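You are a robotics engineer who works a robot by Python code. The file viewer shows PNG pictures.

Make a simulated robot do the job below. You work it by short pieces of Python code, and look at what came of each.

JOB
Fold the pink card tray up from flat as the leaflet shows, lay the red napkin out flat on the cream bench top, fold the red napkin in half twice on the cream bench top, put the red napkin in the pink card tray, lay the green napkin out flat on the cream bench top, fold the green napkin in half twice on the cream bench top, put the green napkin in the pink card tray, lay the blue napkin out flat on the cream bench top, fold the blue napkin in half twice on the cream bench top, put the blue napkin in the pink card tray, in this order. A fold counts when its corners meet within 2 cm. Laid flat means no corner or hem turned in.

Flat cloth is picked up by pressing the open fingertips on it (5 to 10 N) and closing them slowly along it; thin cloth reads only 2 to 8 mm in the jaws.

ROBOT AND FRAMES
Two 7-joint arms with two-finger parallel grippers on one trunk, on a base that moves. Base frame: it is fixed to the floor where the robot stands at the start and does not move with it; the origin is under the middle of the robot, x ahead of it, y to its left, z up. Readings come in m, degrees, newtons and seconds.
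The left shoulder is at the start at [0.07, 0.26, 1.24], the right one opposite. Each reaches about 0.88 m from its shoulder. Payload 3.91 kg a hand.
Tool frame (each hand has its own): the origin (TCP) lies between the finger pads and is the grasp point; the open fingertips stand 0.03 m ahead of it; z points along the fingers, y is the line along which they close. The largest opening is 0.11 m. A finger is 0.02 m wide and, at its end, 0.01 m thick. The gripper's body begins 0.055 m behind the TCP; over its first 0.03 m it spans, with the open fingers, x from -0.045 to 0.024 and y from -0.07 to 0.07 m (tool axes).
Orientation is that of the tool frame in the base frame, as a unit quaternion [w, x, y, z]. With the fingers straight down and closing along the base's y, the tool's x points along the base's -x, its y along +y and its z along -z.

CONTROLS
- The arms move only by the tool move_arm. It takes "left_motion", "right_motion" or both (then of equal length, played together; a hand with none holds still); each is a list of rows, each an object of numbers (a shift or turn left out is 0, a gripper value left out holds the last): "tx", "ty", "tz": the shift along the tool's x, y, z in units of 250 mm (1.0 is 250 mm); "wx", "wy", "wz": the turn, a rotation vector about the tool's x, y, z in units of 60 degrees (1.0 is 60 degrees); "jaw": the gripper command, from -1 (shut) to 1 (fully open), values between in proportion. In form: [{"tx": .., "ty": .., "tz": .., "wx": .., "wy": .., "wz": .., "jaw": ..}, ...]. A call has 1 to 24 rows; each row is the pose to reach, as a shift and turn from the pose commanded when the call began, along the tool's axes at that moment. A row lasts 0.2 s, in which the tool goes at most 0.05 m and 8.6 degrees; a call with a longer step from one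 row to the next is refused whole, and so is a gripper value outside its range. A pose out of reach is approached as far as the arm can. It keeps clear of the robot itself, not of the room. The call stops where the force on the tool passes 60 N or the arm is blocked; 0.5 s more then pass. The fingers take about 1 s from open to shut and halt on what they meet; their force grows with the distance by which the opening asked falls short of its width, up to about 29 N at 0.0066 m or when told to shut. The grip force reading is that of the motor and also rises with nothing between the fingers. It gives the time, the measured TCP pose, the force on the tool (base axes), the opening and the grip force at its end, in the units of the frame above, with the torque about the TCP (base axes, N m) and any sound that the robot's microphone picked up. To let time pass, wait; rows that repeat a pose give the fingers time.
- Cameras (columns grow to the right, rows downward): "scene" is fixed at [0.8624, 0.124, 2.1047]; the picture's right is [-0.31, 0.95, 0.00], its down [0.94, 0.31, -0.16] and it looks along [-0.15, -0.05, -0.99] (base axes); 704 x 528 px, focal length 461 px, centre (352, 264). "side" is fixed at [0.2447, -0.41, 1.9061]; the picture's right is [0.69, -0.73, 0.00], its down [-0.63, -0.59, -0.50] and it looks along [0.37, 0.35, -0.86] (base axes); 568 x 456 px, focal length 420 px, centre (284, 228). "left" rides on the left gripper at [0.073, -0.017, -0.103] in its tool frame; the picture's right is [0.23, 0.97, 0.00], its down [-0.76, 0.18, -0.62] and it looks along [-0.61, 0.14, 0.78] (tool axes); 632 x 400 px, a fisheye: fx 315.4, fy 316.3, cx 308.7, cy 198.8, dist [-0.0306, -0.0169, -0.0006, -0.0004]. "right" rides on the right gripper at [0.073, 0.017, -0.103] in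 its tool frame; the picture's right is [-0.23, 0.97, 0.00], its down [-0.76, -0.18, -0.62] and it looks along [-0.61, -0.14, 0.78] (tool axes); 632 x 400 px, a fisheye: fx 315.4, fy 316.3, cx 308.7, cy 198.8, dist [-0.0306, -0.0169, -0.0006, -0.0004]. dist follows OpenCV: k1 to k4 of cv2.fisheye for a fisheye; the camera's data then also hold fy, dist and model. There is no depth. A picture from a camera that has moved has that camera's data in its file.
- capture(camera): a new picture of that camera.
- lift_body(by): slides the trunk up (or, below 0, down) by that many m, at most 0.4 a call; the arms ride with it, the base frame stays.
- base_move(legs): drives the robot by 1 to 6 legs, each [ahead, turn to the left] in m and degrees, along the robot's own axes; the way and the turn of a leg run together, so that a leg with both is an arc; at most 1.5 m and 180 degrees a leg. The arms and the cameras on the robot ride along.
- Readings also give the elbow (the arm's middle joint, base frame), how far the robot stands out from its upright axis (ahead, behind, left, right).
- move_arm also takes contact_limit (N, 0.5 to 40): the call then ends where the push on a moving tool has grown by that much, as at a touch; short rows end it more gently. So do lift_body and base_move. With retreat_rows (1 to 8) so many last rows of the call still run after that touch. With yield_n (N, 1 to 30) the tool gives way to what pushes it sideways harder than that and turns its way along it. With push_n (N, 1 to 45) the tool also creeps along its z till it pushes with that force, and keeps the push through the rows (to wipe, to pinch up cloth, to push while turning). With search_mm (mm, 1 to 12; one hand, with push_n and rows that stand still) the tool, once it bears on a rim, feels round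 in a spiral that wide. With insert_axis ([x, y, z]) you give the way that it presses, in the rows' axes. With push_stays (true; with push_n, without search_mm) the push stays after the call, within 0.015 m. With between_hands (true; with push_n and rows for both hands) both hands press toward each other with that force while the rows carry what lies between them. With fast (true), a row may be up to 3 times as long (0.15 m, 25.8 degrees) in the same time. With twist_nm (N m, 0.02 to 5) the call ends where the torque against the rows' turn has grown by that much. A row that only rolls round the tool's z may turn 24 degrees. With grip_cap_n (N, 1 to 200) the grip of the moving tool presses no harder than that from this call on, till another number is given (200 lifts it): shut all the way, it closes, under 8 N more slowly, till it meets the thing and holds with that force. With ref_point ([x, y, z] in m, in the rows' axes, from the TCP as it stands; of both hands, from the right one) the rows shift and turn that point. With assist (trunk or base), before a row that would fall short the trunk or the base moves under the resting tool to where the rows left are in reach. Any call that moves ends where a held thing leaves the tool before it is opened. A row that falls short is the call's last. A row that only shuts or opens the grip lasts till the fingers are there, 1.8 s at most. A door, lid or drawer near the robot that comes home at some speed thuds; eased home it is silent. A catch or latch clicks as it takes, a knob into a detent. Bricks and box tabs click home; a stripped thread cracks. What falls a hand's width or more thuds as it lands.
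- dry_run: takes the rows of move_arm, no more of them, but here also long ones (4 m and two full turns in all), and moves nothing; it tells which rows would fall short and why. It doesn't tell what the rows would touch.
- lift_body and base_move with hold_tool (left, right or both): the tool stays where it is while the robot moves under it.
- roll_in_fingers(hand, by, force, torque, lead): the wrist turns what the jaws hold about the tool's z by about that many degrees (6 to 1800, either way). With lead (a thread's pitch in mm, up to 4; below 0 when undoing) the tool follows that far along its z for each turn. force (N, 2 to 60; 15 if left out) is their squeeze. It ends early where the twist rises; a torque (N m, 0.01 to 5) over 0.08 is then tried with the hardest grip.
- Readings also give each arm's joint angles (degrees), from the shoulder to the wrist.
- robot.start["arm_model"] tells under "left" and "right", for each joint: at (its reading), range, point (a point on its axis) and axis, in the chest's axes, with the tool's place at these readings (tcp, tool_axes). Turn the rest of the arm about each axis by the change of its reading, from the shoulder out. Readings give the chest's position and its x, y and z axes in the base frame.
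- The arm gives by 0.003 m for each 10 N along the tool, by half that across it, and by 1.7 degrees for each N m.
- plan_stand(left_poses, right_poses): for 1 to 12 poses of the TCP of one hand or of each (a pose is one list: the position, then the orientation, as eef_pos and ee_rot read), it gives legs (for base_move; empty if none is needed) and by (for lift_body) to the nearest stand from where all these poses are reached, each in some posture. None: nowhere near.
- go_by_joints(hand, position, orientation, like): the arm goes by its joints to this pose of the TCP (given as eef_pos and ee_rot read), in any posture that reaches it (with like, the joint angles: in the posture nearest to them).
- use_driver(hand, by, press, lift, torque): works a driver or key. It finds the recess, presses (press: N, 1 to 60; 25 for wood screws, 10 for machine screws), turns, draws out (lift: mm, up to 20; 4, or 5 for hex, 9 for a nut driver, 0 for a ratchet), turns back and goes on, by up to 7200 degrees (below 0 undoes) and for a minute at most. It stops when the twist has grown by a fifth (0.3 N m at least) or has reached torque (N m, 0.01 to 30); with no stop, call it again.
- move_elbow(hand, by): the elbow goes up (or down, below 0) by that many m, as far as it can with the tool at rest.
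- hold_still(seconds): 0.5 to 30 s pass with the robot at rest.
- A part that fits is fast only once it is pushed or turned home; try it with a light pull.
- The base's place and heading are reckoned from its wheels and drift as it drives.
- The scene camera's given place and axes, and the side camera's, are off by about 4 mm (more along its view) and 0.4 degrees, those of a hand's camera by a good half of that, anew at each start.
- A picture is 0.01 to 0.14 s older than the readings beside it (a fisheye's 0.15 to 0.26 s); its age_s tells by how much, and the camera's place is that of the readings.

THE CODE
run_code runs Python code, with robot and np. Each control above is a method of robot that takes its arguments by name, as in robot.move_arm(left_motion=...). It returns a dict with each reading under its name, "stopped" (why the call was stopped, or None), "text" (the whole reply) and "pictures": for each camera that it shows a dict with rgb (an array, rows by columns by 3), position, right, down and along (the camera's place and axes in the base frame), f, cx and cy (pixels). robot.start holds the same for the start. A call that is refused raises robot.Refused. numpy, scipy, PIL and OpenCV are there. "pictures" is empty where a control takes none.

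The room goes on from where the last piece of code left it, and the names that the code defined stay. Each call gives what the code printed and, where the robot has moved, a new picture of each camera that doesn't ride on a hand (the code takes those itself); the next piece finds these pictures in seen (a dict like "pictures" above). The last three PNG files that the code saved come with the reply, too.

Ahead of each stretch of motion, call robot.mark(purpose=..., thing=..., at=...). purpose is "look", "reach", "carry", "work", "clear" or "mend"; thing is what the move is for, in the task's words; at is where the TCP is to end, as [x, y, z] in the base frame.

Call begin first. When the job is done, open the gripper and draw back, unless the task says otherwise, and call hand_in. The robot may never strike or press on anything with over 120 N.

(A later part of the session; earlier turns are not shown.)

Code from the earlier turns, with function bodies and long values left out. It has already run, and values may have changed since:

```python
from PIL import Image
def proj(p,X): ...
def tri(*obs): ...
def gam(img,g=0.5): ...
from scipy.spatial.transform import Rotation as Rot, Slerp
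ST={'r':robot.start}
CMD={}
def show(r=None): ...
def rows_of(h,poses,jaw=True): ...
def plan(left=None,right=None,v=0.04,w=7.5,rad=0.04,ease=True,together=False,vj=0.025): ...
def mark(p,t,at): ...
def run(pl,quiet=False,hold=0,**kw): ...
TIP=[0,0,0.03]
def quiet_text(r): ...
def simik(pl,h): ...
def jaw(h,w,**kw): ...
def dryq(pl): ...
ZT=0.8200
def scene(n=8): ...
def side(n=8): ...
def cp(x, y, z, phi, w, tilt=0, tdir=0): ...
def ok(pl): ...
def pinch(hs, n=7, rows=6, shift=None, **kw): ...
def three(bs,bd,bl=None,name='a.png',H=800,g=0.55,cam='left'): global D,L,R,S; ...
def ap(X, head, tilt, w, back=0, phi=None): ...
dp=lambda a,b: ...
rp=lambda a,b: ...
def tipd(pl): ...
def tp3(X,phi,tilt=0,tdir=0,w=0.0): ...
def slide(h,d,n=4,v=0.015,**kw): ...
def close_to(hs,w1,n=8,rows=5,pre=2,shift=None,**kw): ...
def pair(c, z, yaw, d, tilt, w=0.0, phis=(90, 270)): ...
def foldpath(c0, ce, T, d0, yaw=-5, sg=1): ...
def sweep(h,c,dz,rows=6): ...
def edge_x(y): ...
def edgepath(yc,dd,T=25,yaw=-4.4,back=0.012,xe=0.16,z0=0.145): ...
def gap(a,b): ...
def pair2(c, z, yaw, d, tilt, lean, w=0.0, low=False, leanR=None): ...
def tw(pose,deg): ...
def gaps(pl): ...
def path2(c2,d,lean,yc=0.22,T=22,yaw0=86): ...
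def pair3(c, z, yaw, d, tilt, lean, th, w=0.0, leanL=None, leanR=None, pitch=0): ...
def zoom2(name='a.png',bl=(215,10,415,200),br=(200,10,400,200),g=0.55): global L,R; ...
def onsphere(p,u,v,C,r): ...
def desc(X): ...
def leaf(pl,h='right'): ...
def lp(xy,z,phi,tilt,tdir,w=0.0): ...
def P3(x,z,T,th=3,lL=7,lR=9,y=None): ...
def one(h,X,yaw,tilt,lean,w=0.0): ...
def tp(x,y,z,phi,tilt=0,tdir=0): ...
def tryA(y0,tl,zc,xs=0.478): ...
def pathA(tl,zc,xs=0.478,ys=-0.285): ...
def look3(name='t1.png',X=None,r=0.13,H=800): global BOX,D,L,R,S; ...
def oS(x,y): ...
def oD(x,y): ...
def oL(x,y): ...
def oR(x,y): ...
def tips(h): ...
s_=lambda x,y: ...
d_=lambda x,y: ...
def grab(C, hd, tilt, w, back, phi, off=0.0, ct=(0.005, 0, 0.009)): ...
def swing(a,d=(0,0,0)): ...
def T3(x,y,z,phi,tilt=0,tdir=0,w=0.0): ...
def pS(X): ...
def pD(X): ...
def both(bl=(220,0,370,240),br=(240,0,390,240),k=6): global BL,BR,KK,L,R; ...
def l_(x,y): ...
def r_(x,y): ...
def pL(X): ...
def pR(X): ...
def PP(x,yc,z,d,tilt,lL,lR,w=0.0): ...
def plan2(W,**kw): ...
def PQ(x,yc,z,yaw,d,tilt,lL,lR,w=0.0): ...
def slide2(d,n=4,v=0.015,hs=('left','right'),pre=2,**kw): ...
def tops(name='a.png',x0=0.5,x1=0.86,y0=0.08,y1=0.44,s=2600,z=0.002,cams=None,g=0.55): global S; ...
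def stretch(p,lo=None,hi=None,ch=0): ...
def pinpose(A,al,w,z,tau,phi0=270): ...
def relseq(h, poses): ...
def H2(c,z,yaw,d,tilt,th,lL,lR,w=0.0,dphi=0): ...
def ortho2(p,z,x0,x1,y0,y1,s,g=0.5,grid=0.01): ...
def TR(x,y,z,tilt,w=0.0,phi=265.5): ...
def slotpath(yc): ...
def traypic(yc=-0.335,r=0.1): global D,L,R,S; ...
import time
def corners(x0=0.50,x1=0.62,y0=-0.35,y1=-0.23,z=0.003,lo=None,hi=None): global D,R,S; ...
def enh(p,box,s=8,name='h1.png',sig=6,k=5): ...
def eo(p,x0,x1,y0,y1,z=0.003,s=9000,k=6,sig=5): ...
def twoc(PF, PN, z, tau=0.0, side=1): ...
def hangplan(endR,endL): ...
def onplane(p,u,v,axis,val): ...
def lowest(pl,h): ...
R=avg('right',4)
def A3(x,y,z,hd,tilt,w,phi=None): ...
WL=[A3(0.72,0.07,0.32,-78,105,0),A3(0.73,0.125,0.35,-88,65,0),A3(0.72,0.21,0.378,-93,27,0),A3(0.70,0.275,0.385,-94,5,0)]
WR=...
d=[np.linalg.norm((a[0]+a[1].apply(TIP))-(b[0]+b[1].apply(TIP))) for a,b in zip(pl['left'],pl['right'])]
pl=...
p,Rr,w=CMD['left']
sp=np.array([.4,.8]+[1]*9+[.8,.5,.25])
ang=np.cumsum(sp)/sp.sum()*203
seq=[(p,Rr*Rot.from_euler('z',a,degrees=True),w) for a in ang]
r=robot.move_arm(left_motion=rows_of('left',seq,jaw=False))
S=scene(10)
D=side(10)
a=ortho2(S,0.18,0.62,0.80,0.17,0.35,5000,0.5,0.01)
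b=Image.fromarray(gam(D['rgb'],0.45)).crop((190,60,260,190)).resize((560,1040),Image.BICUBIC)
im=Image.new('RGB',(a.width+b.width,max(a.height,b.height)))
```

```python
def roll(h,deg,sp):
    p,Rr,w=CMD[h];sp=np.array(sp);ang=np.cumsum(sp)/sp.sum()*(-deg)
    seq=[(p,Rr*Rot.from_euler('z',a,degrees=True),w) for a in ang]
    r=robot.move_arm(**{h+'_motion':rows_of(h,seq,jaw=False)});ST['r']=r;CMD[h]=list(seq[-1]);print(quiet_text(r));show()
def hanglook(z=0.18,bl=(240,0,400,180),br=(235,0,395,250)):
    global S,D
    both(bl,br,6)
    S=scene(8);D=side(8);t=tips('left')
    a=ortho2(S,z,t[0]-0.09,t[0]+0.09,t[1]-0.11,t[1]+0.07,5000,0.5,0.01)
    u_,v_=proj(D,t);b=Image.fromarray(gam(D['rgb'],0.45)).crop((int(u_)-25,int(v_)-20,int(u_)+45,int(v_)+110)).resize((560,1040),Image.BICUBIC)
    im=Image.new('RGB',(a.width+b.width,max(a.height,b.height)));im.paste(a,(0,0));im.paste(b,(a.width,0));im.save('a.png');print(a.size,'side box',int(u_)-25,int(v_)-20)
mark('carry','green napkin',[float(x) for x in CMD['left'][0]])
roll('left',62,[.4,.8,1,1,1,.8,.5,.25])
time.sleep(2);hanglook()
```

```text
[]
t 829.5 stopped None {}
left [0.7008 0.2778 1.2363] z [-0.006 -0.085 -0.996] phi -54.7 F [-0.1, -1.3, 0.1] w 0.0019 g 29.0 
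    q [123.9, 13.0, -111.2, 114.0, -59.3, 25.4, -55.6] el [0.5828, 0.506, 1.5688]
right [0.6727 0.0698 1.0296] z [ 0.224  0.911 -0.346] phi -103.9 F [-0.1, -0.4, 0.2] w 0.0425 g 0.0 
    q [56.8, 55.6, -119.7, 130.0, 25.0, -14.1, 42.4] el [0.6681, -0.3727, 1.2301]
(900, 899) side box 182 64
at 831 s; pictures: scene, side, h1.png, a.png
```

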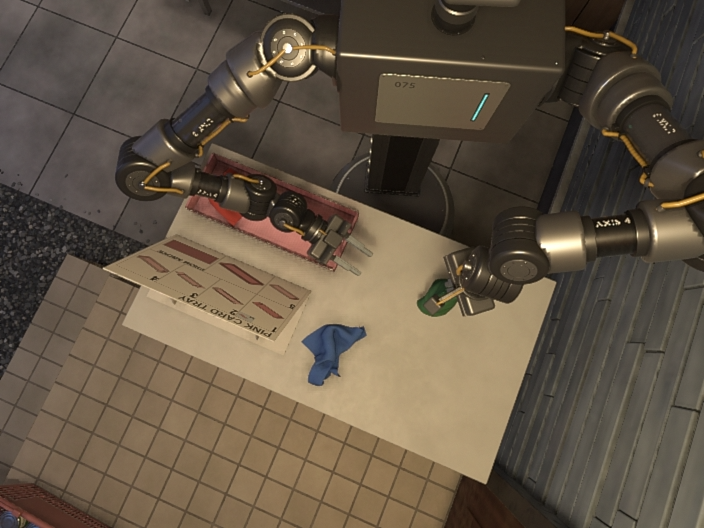

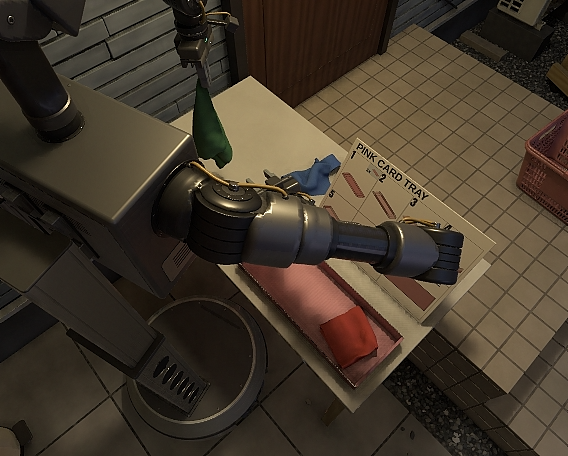

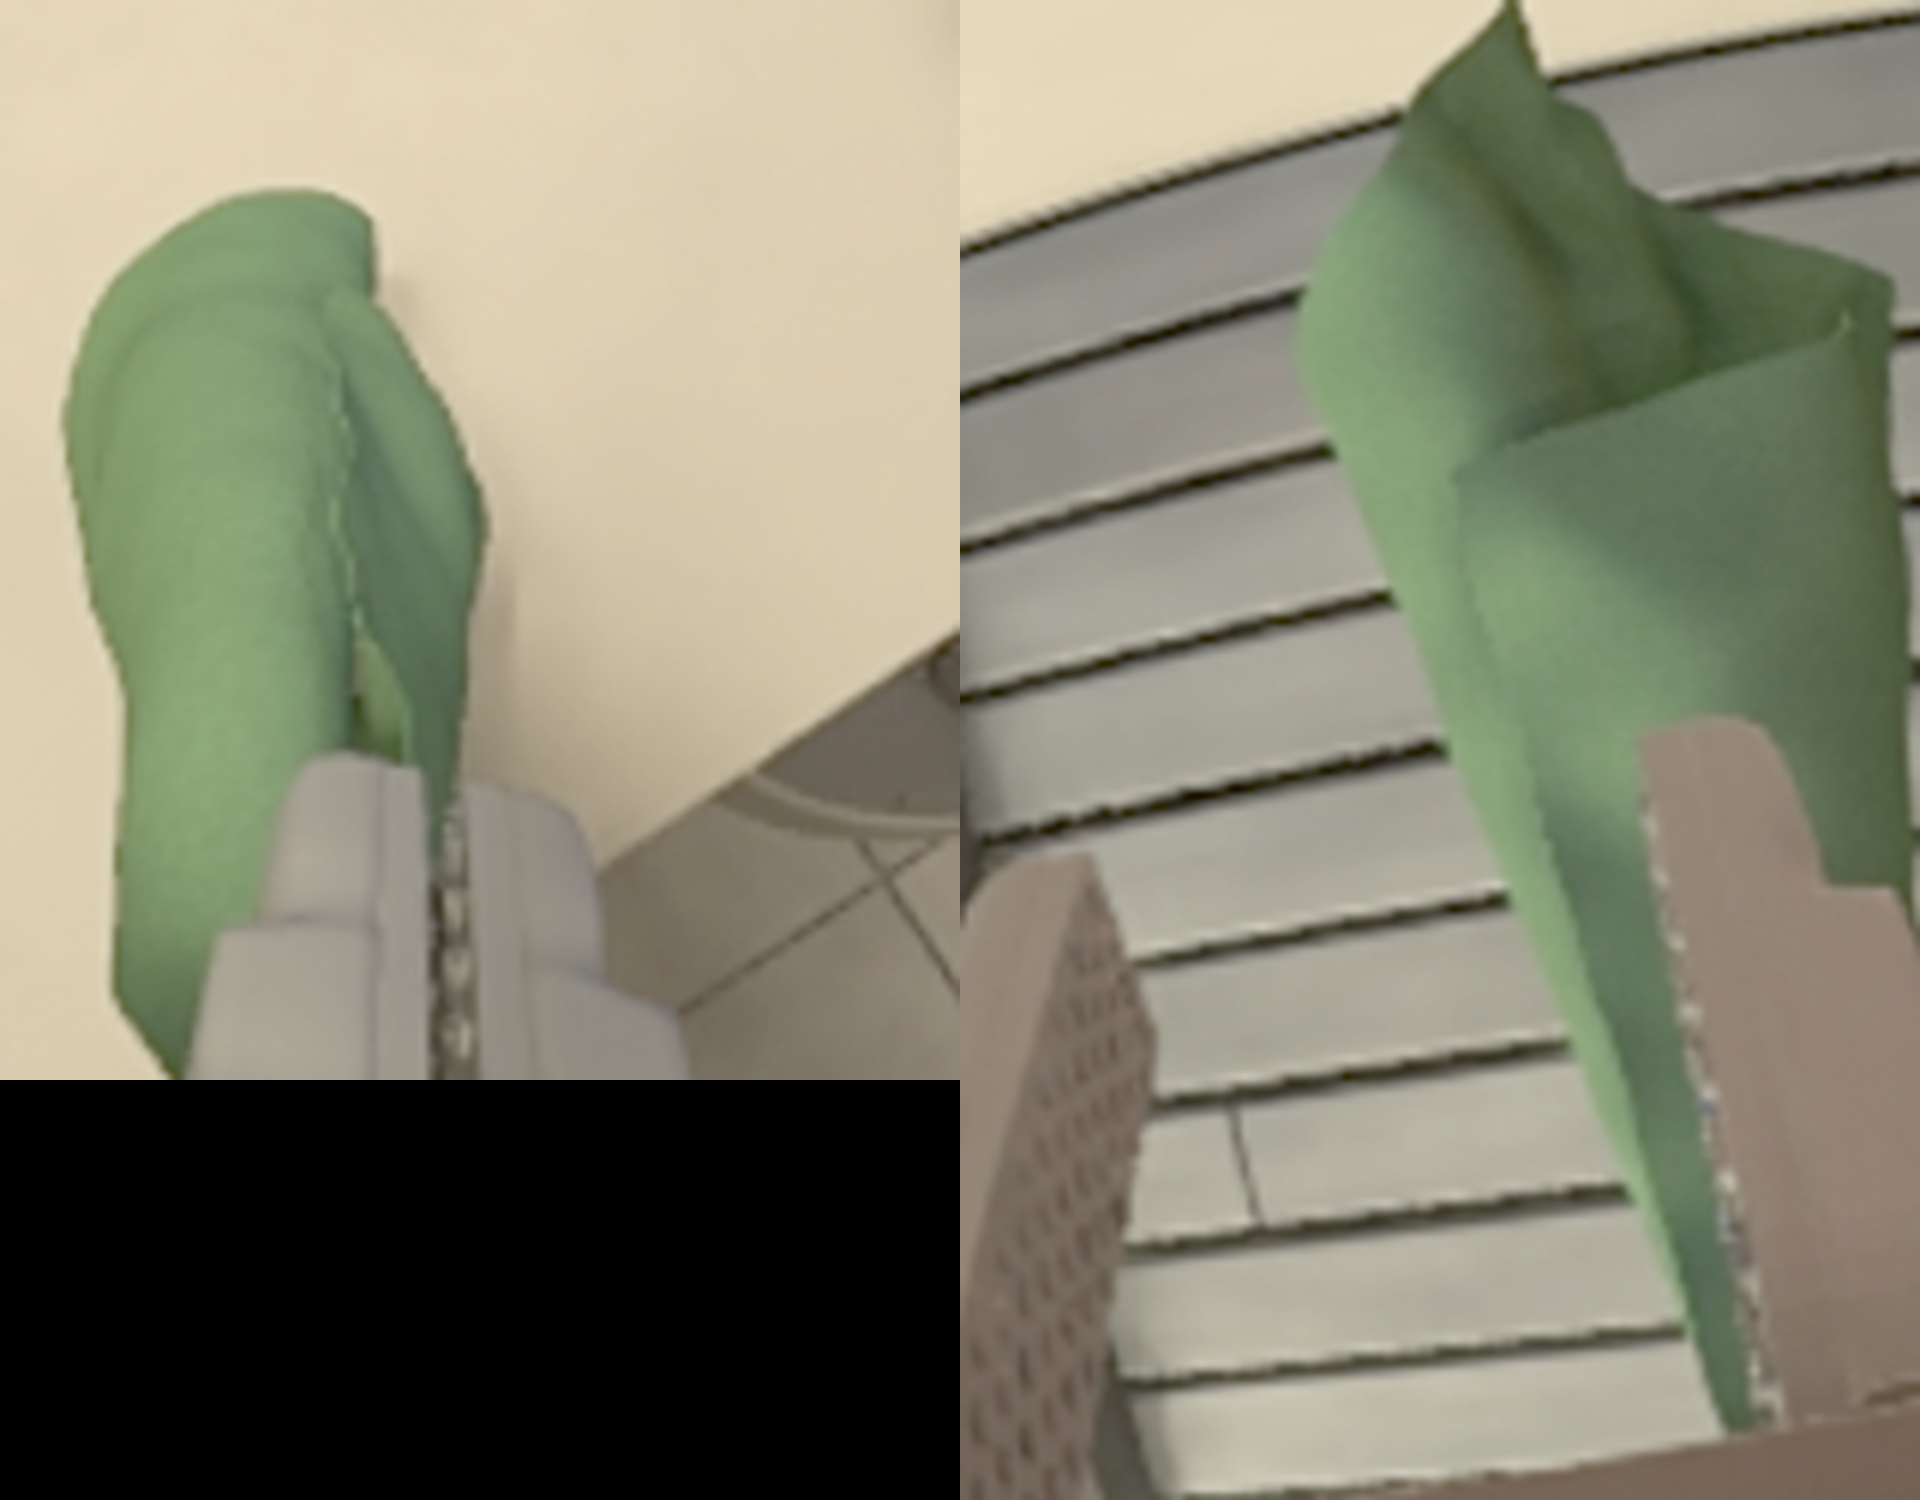

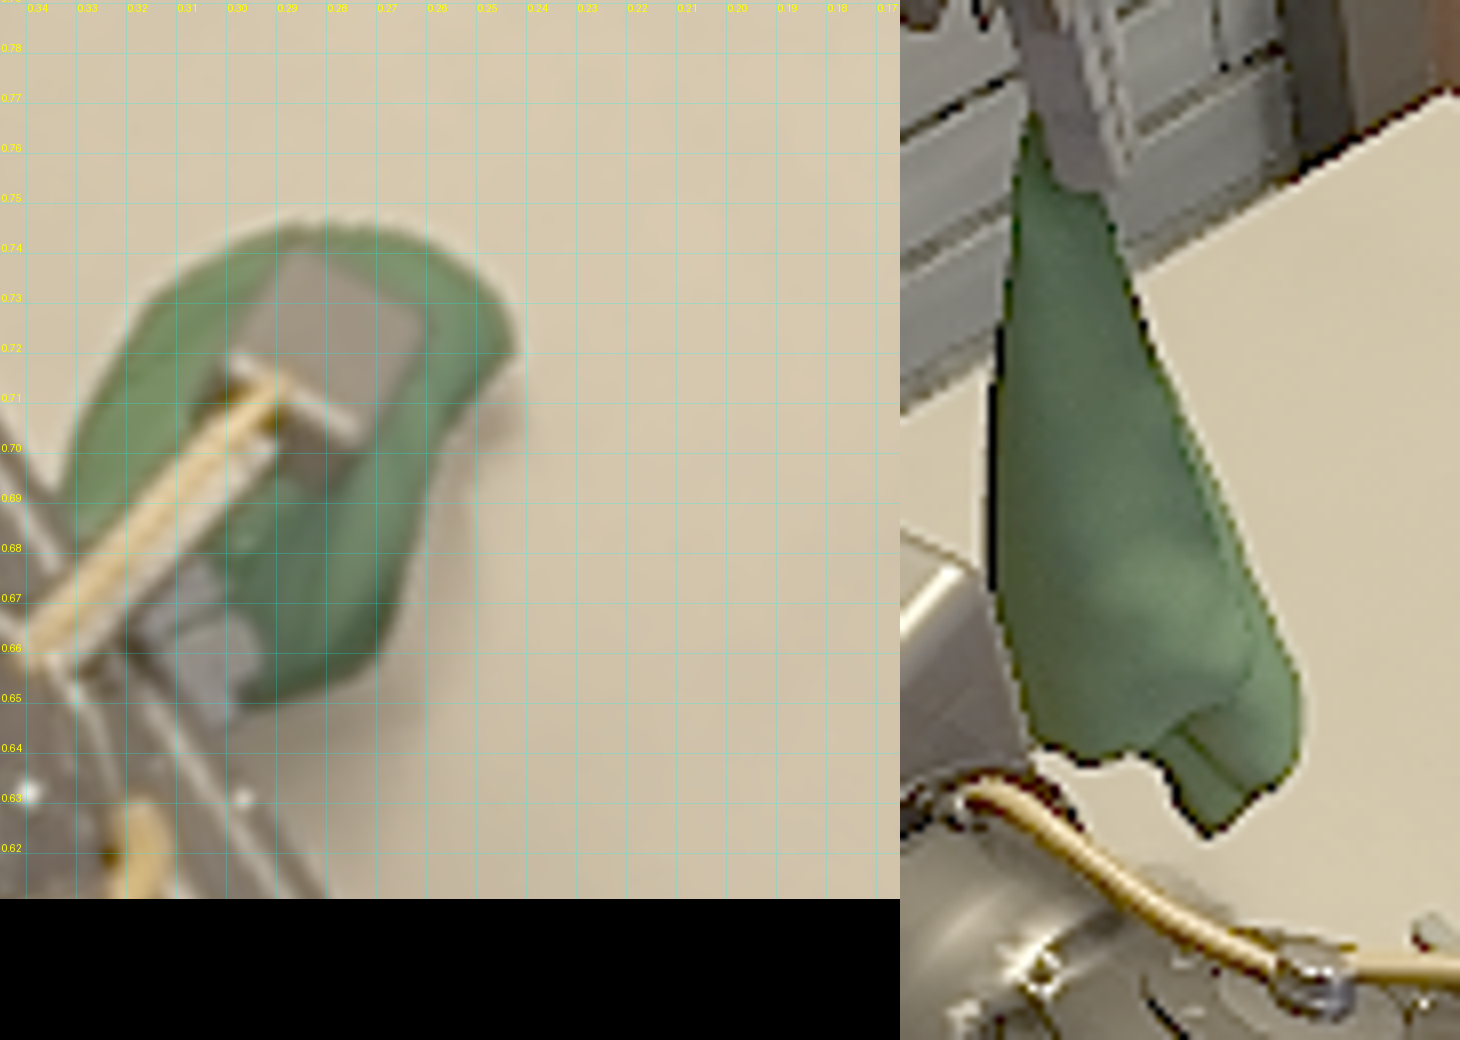

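```python
X,e=tri((R,235+(1510-960)/6,0.0),(D,182+(1207-900)/8,64+838/8));print('lowest',X-[0,0,ZT],e)
pl=plan(left=[T3(0.70,0.275,0.39,-15,9,-30),T3(0.70,0.275,0.395,25,15,25)],w=8)
mark('carry','green napkin',[float(x) for x in pl['left'][-1][0]])
if ok(pl): run(pl)
time.sleep(2);hanglook()
```

```text
lowest [0.6883 0.2747 0.0754] [0.0, 0.0]
t 834.2 stopped None {}
left [0.6936 0.271  1.2443] z [ 0.236  0.108 -0.966] phi 25.4 F [0.7, 0.6, 0.3] w 0.0019 g 29.1 
    q [127.0, 6.2, -106.7, 122.6, -69.0, 12.5, 36.6] el [0.5897, 0.4621, 1.5927]
right [0.6726 0.0701 1.0297] z [ 0.224  0.911 -0.346] phi -103.9 F [-0.5, 0.4, -0.1] w 0.0425 g 0.0 
    q [56.8, 55.6, -119.7, 130.1, 25.0, -14.1, 42.5] el [0.6677, -0.3756, 1.2295]
(900, 899) side box 181 62
at 835 s; pictures: scene, side, h1.png, a.png
```

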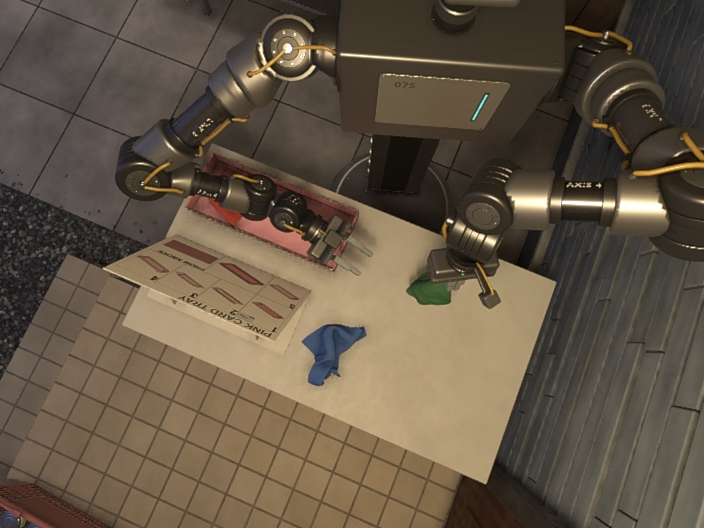

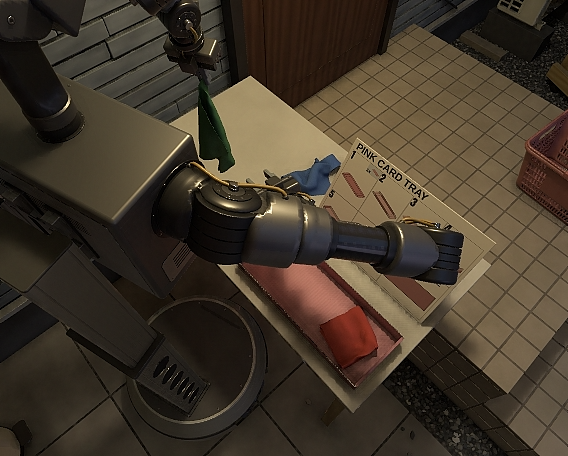

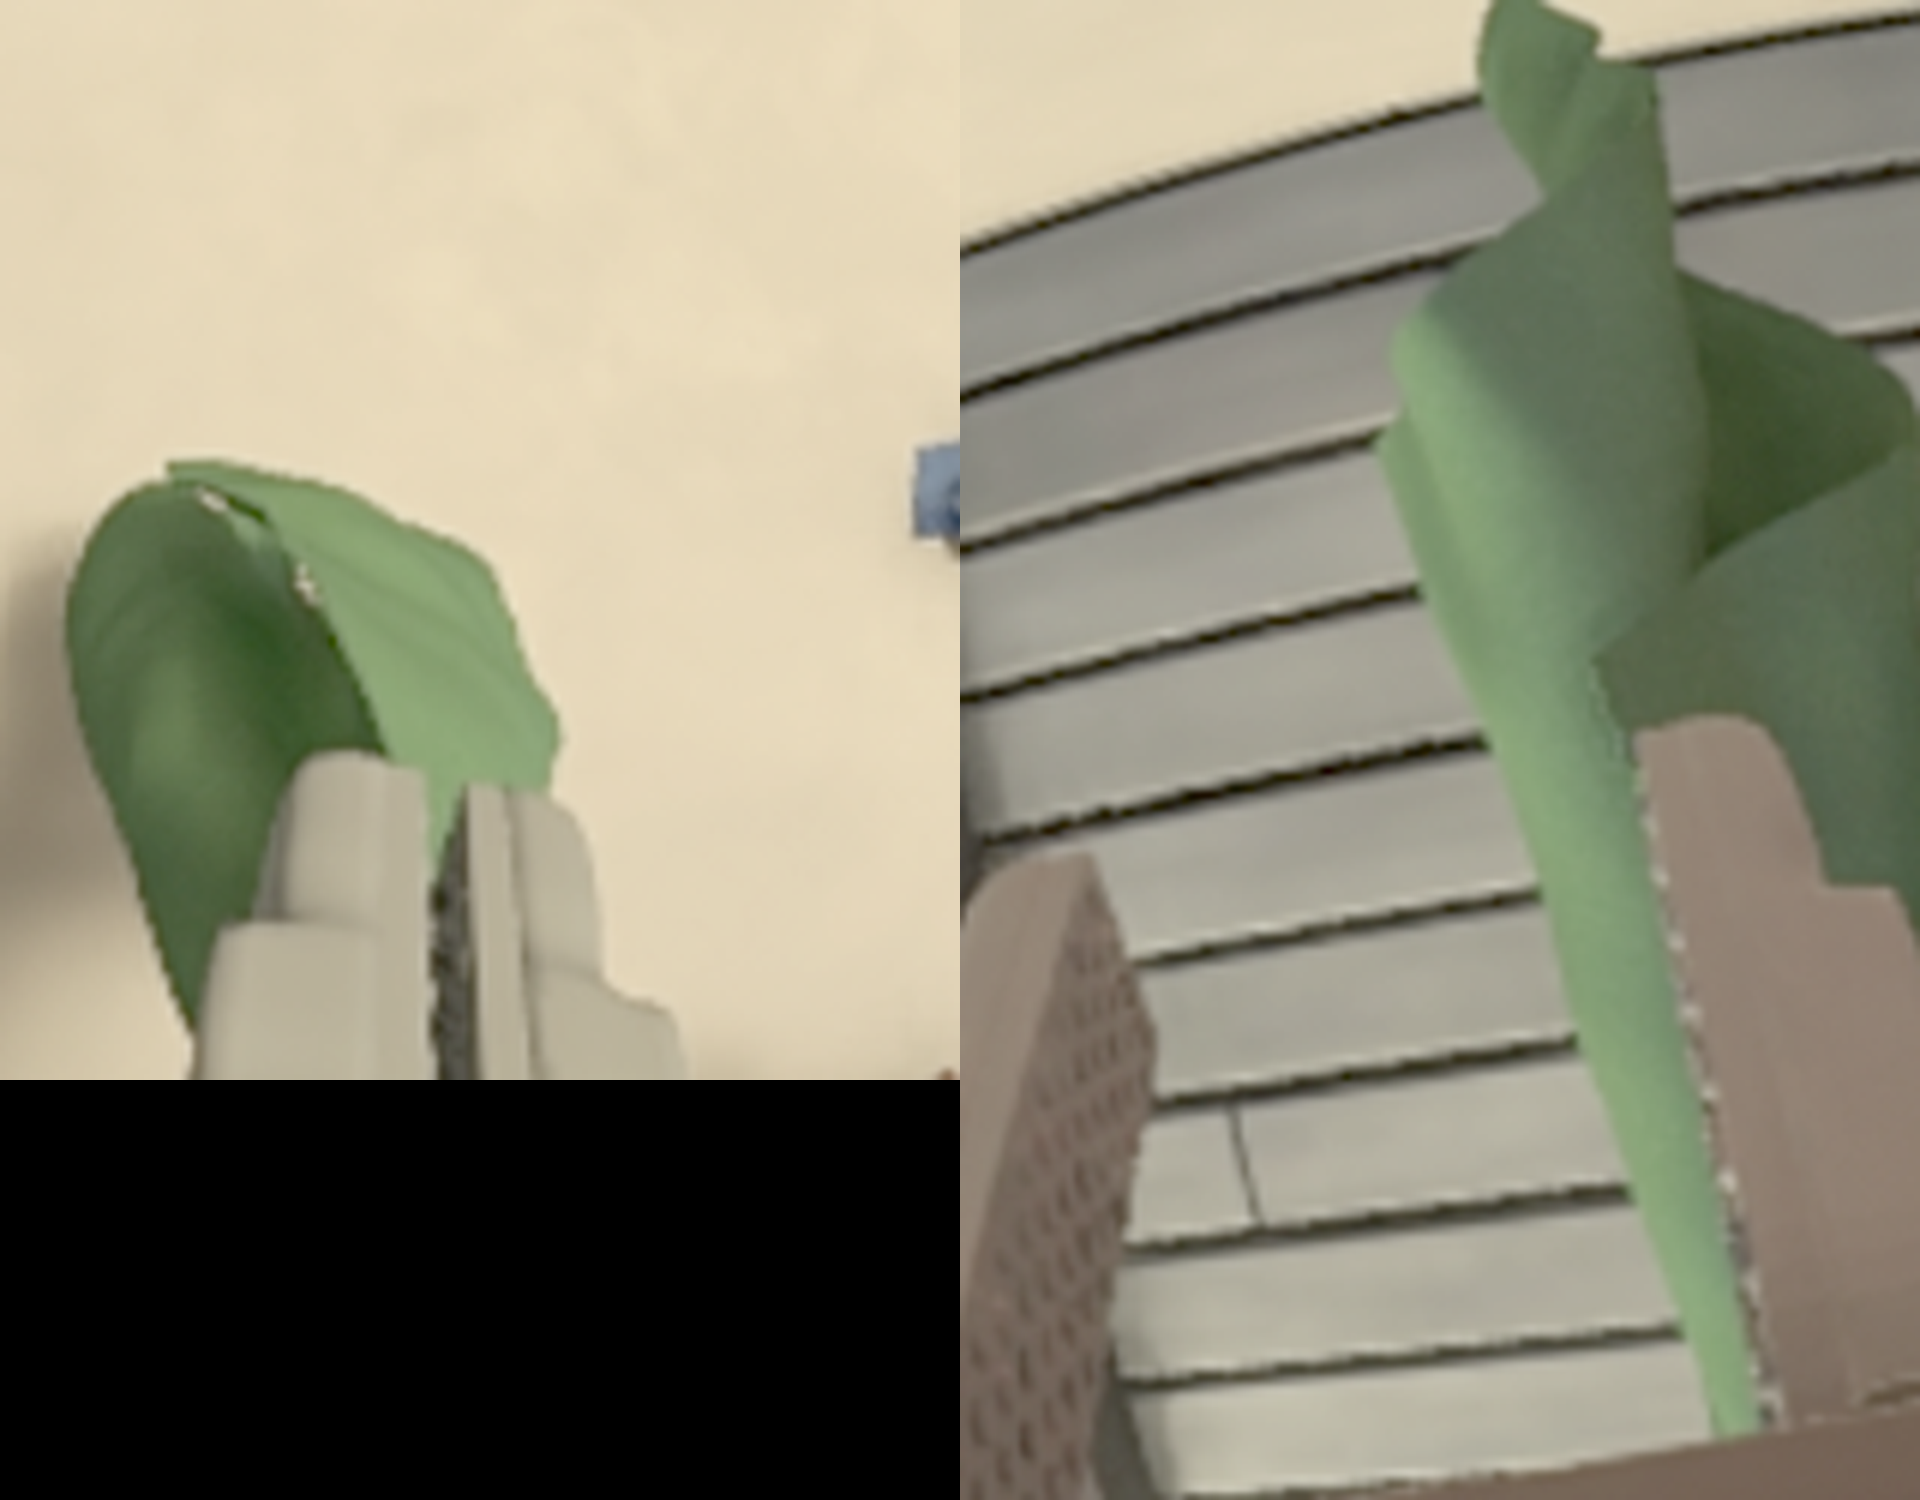

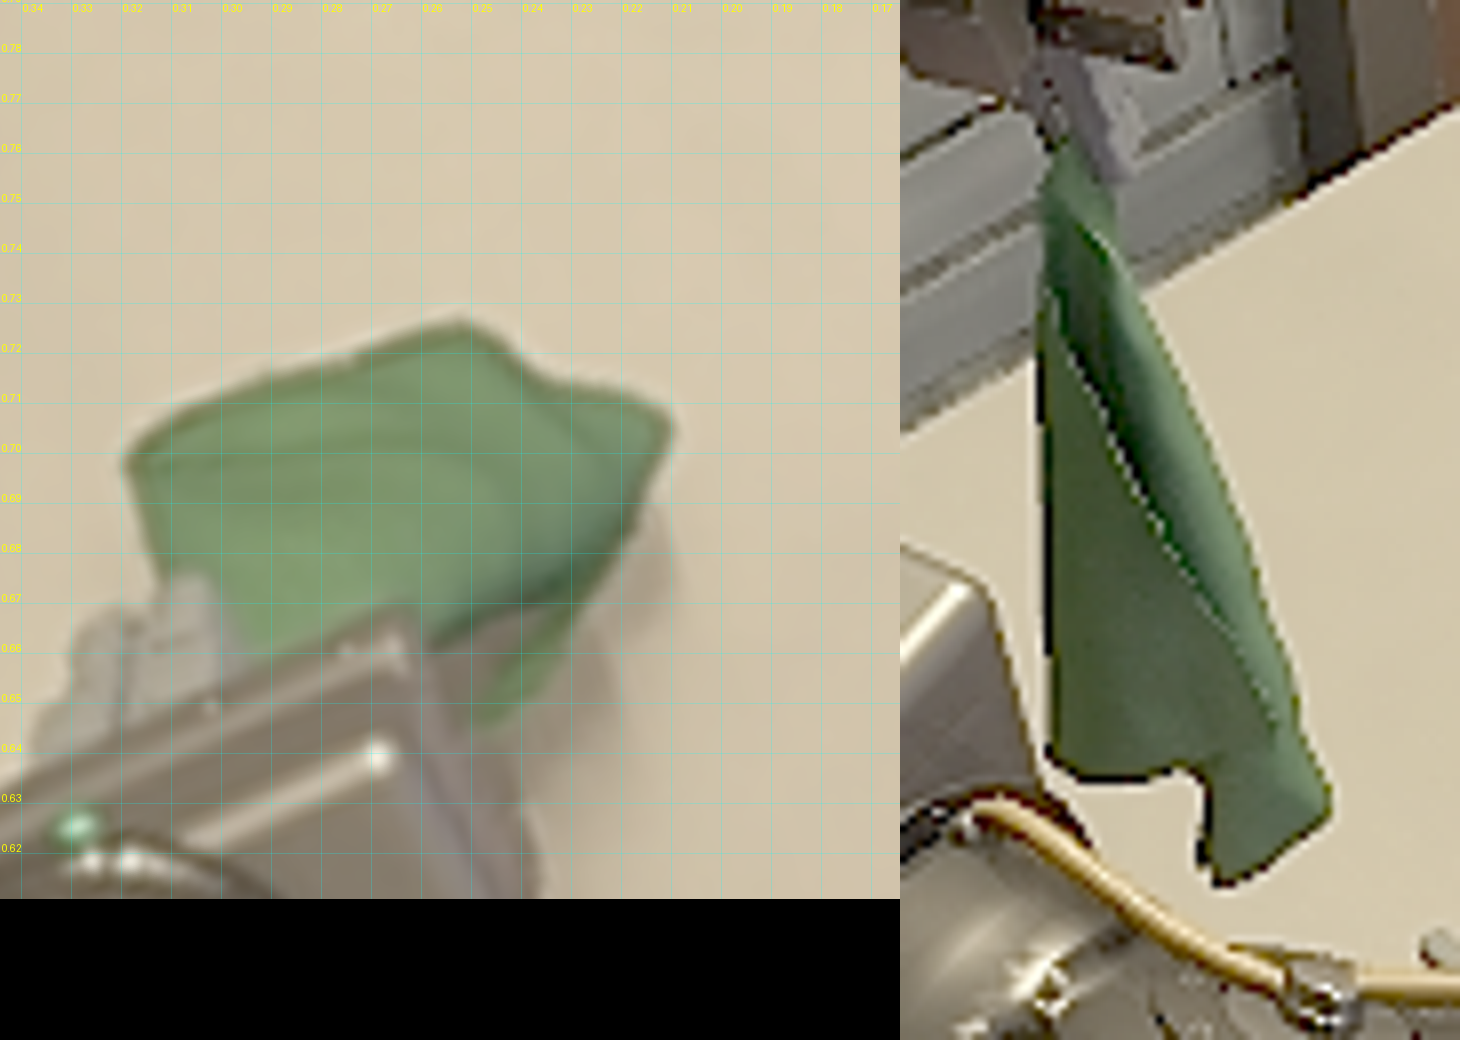

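```python
X,e=tri((R,340.8,110),(D,228.5,154.3));print('B',X-[0,0,ZT],e)
for t in ((0.73,0.295,0.40,45,38),(0.73,0.295,0.40,45,32)):
    pl=plan(left=[T3(t[0],t[1],t[2],t[3],t[4],t[3])],w=6)
    print(dryq(pl),simik(pl,'left'))
    if ok(pl): break
mark('carry','green napkin',[float(x) for x in pl['left'][-1][0]])
if ok(pl): run(pl)
time.sleep(2);hanglook(br=(255,0,415,250))
```

```text
B [0.6862 0.2165 0.1916] [0.0003, 0.0003]
every row is in reach (array([0.45, 0.43, 0.41, 0.39, 0.37, 0.36, 0.35]), array([ 130.,  -10., -113.,  121.,  -80.,    5.,   65.]))
t 836.6 stopped None {}
left [0.7165 0.2827 1.2438] z [ 0.434  0.44  -0.786] phi 45.4 F [-0.6, 0.3, 0.9] w 0.0019 g 29.3 
    q [134.9, -12.5, -118.3, 121.6, -72.7, 6.3, 65.8] el [0.5784, 0.3319, 1.6158]
right [0.6727 0.0699 1.0296] z [ 0.224  0.911 -0.346] phi -103.9 F [-1.4, -0.4, -0.5] w 0.0425 g 0.1 
    q [56.8, 55.6, -119.7, 130.0, 25.0, -14.1, 42.4] el [0.6646, -0.3771, 1.2285]
(900, 899) side box 184 50
at 840 s; pictures: scene, side, h1.png, a.png
```

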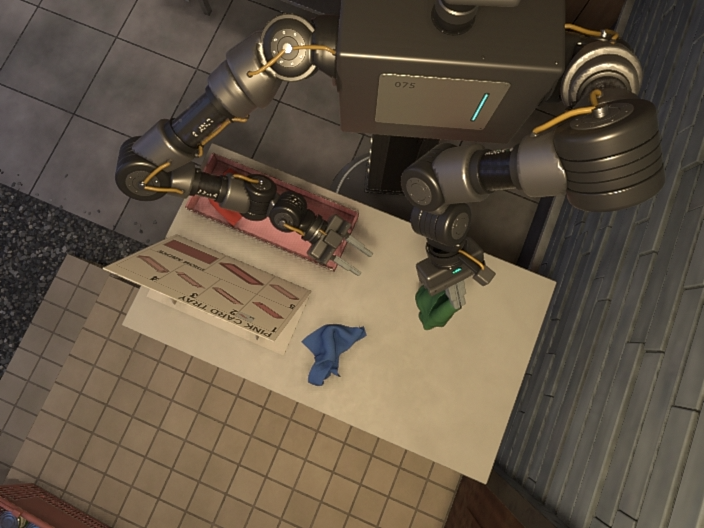

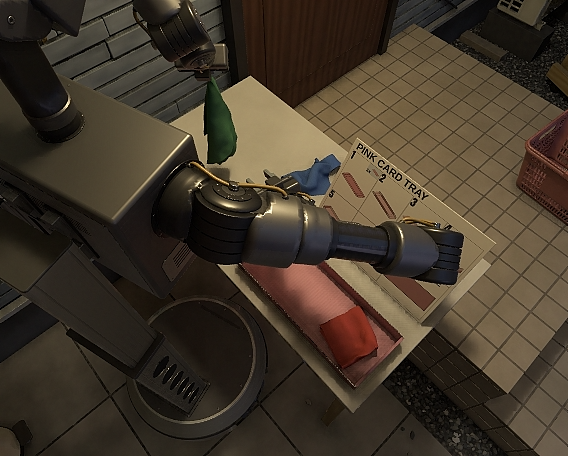

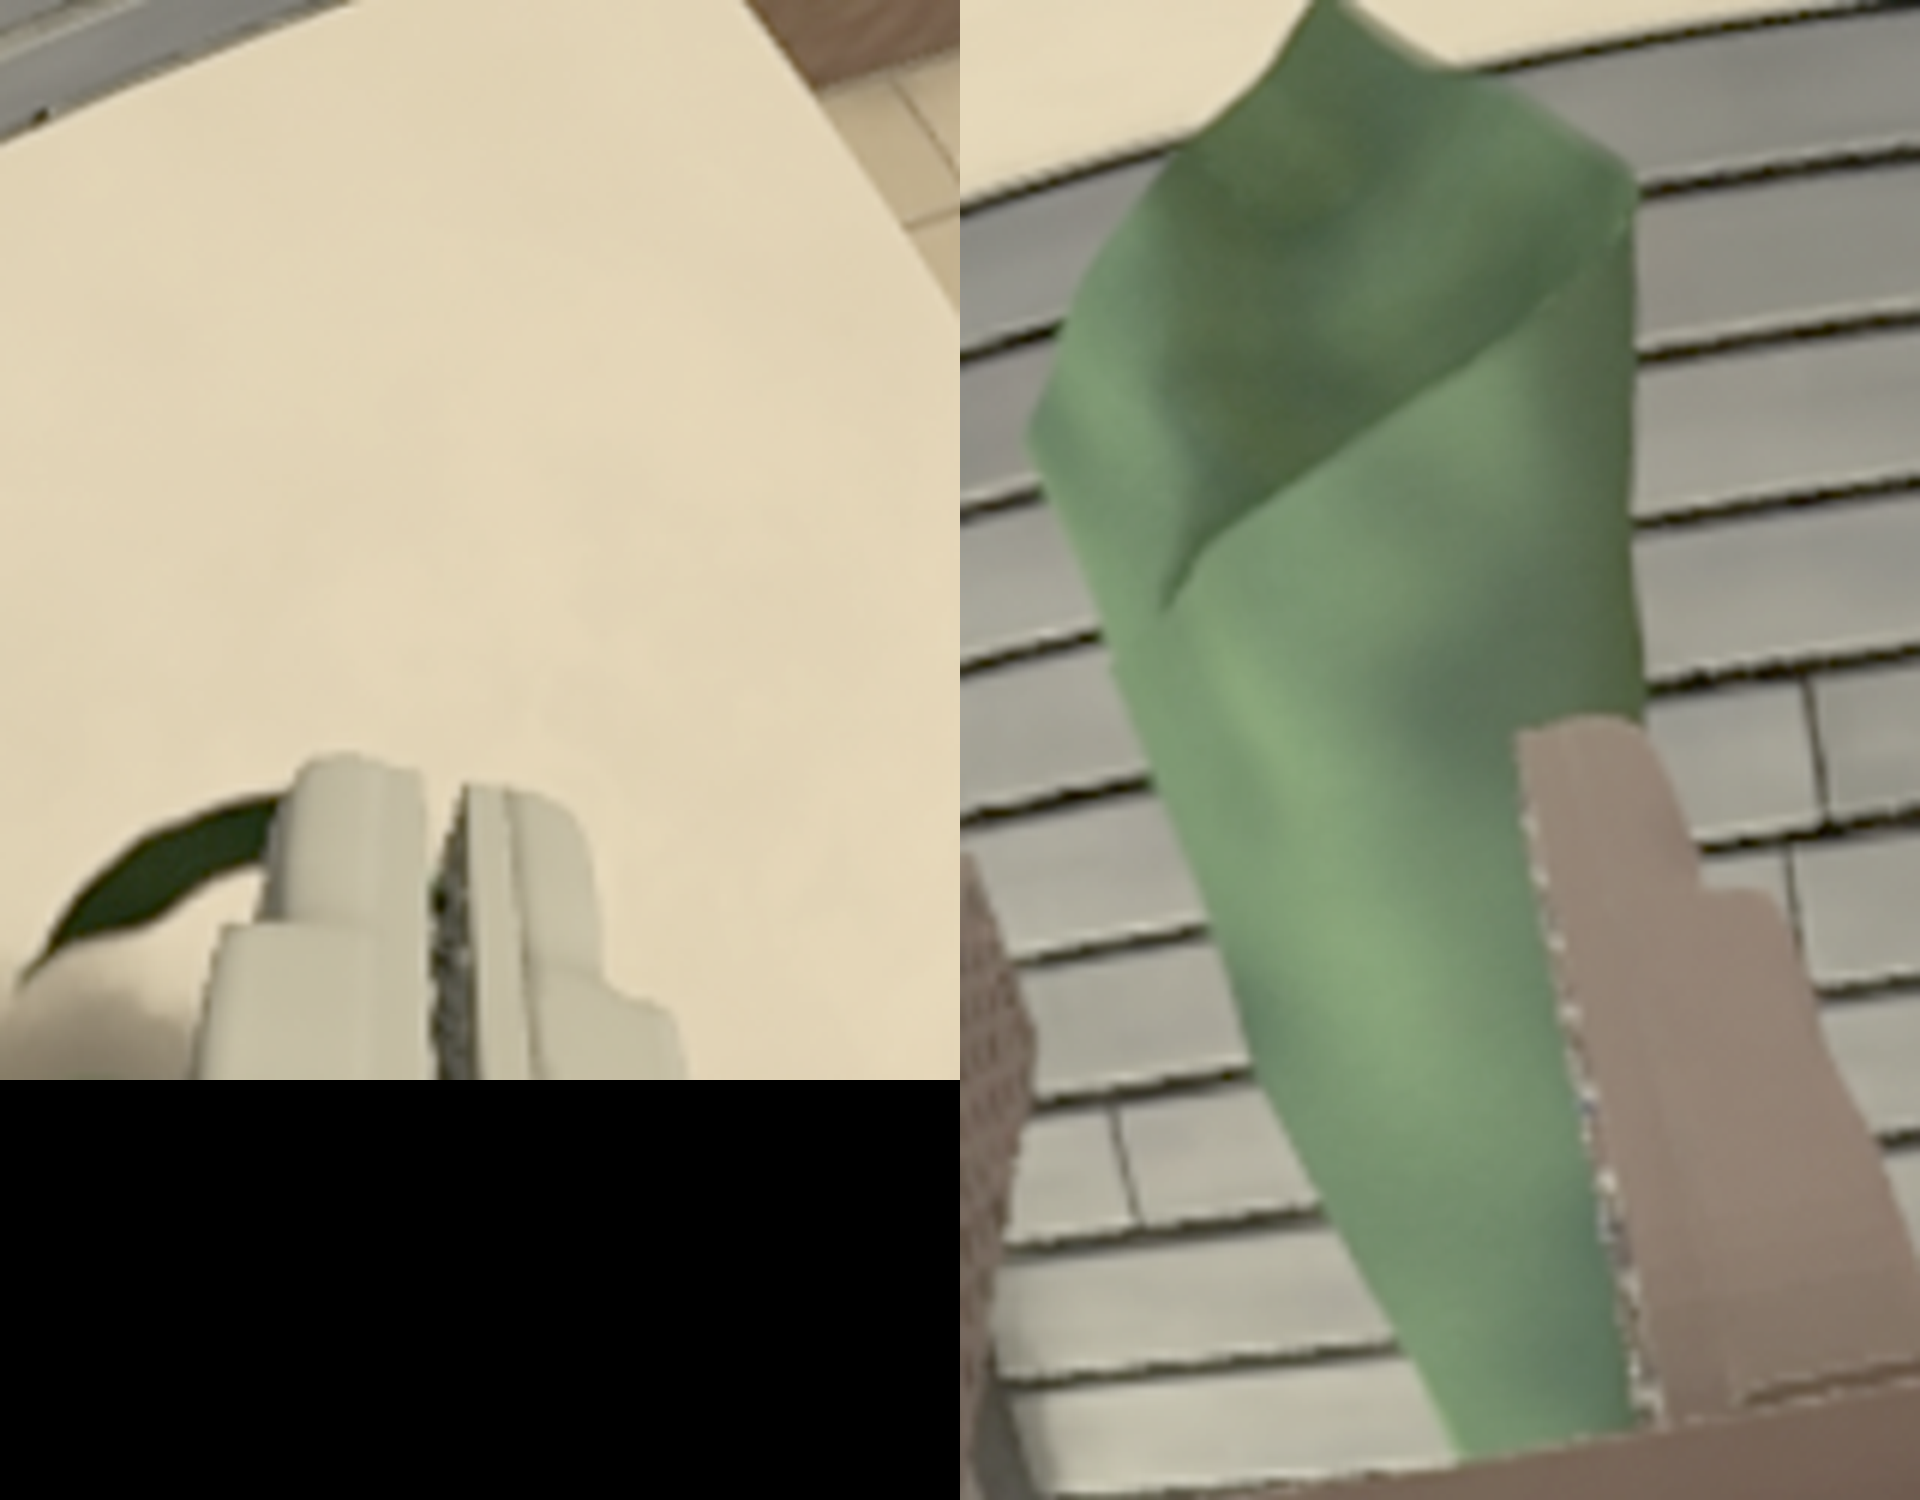

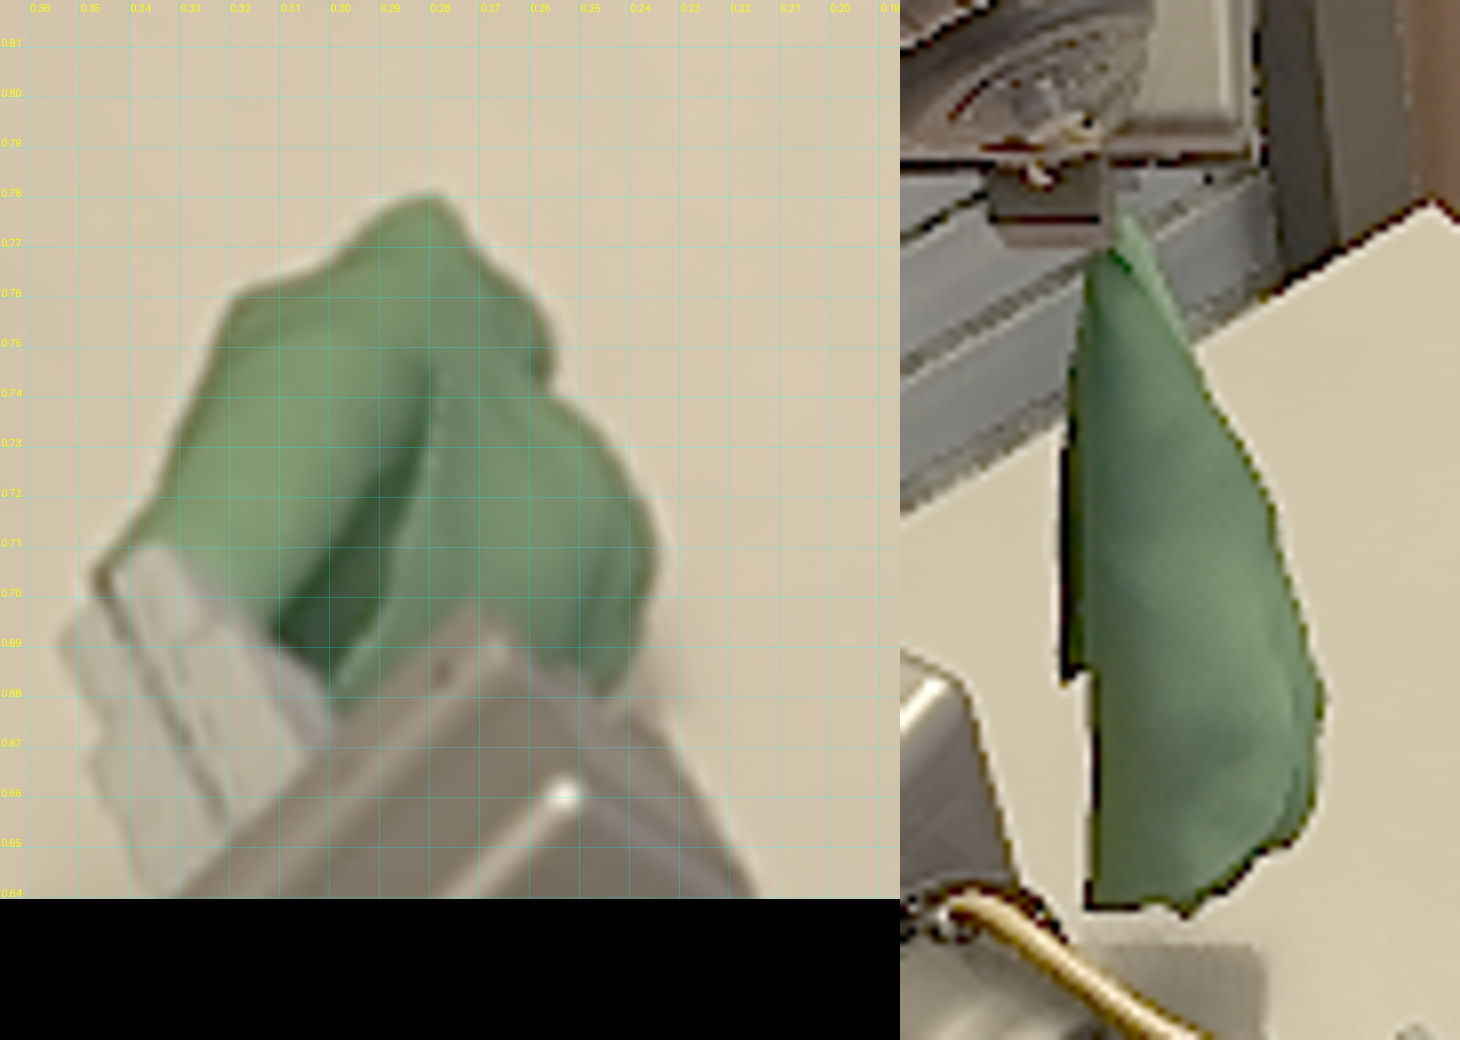

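```python
WL=[T3(0.725,0.21,0.385,45,34,45),T3(0.718,0.135,0.335,45,30,45),T3(0.705,0.19,0.27,47,30,50),T3(0.685,0.29,0.175,52,25,60),T3(0.67,0.365,0.095,66,12,70),T3(0.665,0.395,0.055,84,0,80)]
WR=[A3(0.675,0.03,0.205,76,58,0.044,260),A3(0.67,-0.03,0.21,76,40,0.046,268),A3(0.675,-0.02,0.21,76,28,0.046,277),A3(0.685,0.02,0.20,76,18,0.046,286),A3(0.70,0.09,0.17,76,8,0.046,295),A3(0.715,0.145,0.14,76,0,0.046,302)]
pl=plan(left=WL,right=WR,together=True,v=0.035,w=7)
print(simik(pl,'left'),gaps(pl),leaf(pl),len(pl['left']),dryq(pl))
```

```text
(array([0.32, 0.3 , 0.28, 0.27, 0.27, 0.28, 0.28, 0.28, 0.28, 0.3 , 0.33, 0.35, 0.38, 0.42, 0.46, 0.5 , 0.52, 0.55, 0.56, 0.57]), array([  84.,   22., -127.,  104.,  -52.,  -14.,   60.])) 0.093 0.183 20 left hand would fall short: row 4, 5, 6, 7, 8 (row 4: the arm would meet the robot's body; short by 0.028 m and 1.0 degrees; another posture of the arm reaches the last pose; with assist the robot looks for a place from which the rows are in reach)
at 840 s; pictures: scene, side
```

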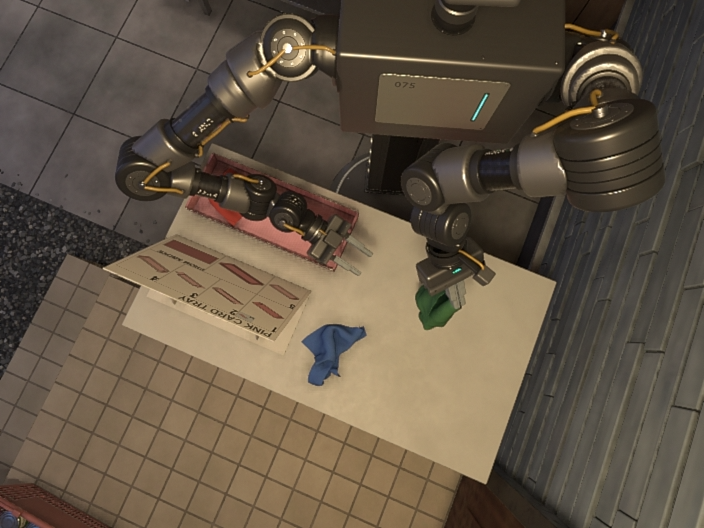

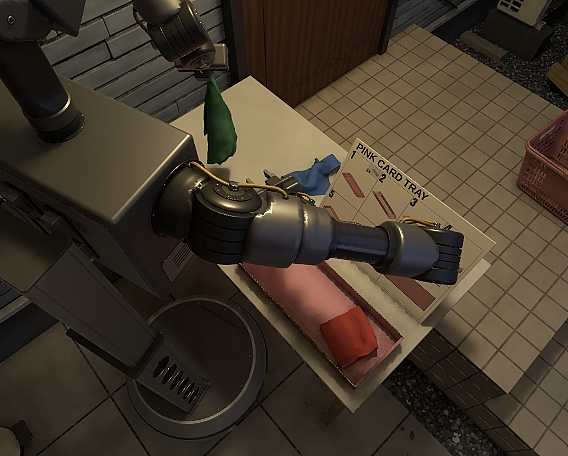

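```python
WL=[T3(0.735,0.24,0.385,42,28,42),T3(0.735,0.185,0.345,38,18,38)]
WR=[A3(0.67,0.01,0.20,72,62,0.044,252)]
pl=plan(left=WL,right=WR,v=0.03,w=6)
print(simik(pl,'left'),gaps(pl),leaf(pl),len(pl['left']))
mark('carry','green napkin',[float(x) for x in pl['left'][-1][0]])
if ok(pl): run(pl)
time.sleep(2);hanglook(z=0.14,br=(235,0,395,250))
```

```text
(array([0.33, 0.34, 0.33, 0.33, 0.33, 0.33]), array([ 126.,  -15., -115.,  106.,  -64.,   14.,   51.])) 0.196 0.192 6
t 841.8 stopped None {}
left [0.7276 0.179  1.1941] z [ 0.247  0.192 -0.95 ] phi 38.2 F [0.5, 0.6, -0.3] w 0.0019 g 29.2 
    q [125.5, -14.6, -114.6, 105.7, -63.7, 13.5, 51.5] el [0.613, 0.3289, 1.5698]
right [ 0.6606 -0.0173  1.035 ] z [ 0.265  0.841 -0.472] phi -107.6 F [-0.7, 0.7, 0.7] w 0.0434 g 0.0 
    q [58.9, 70.9, -121.7, 136.1, 17.8, -13.4, 42.7] el [0.6085, -0.4416, 1.2802]
(900, 899) side box 219 88
at 846 s; pictures: scene, side, h1.png, a.png
```

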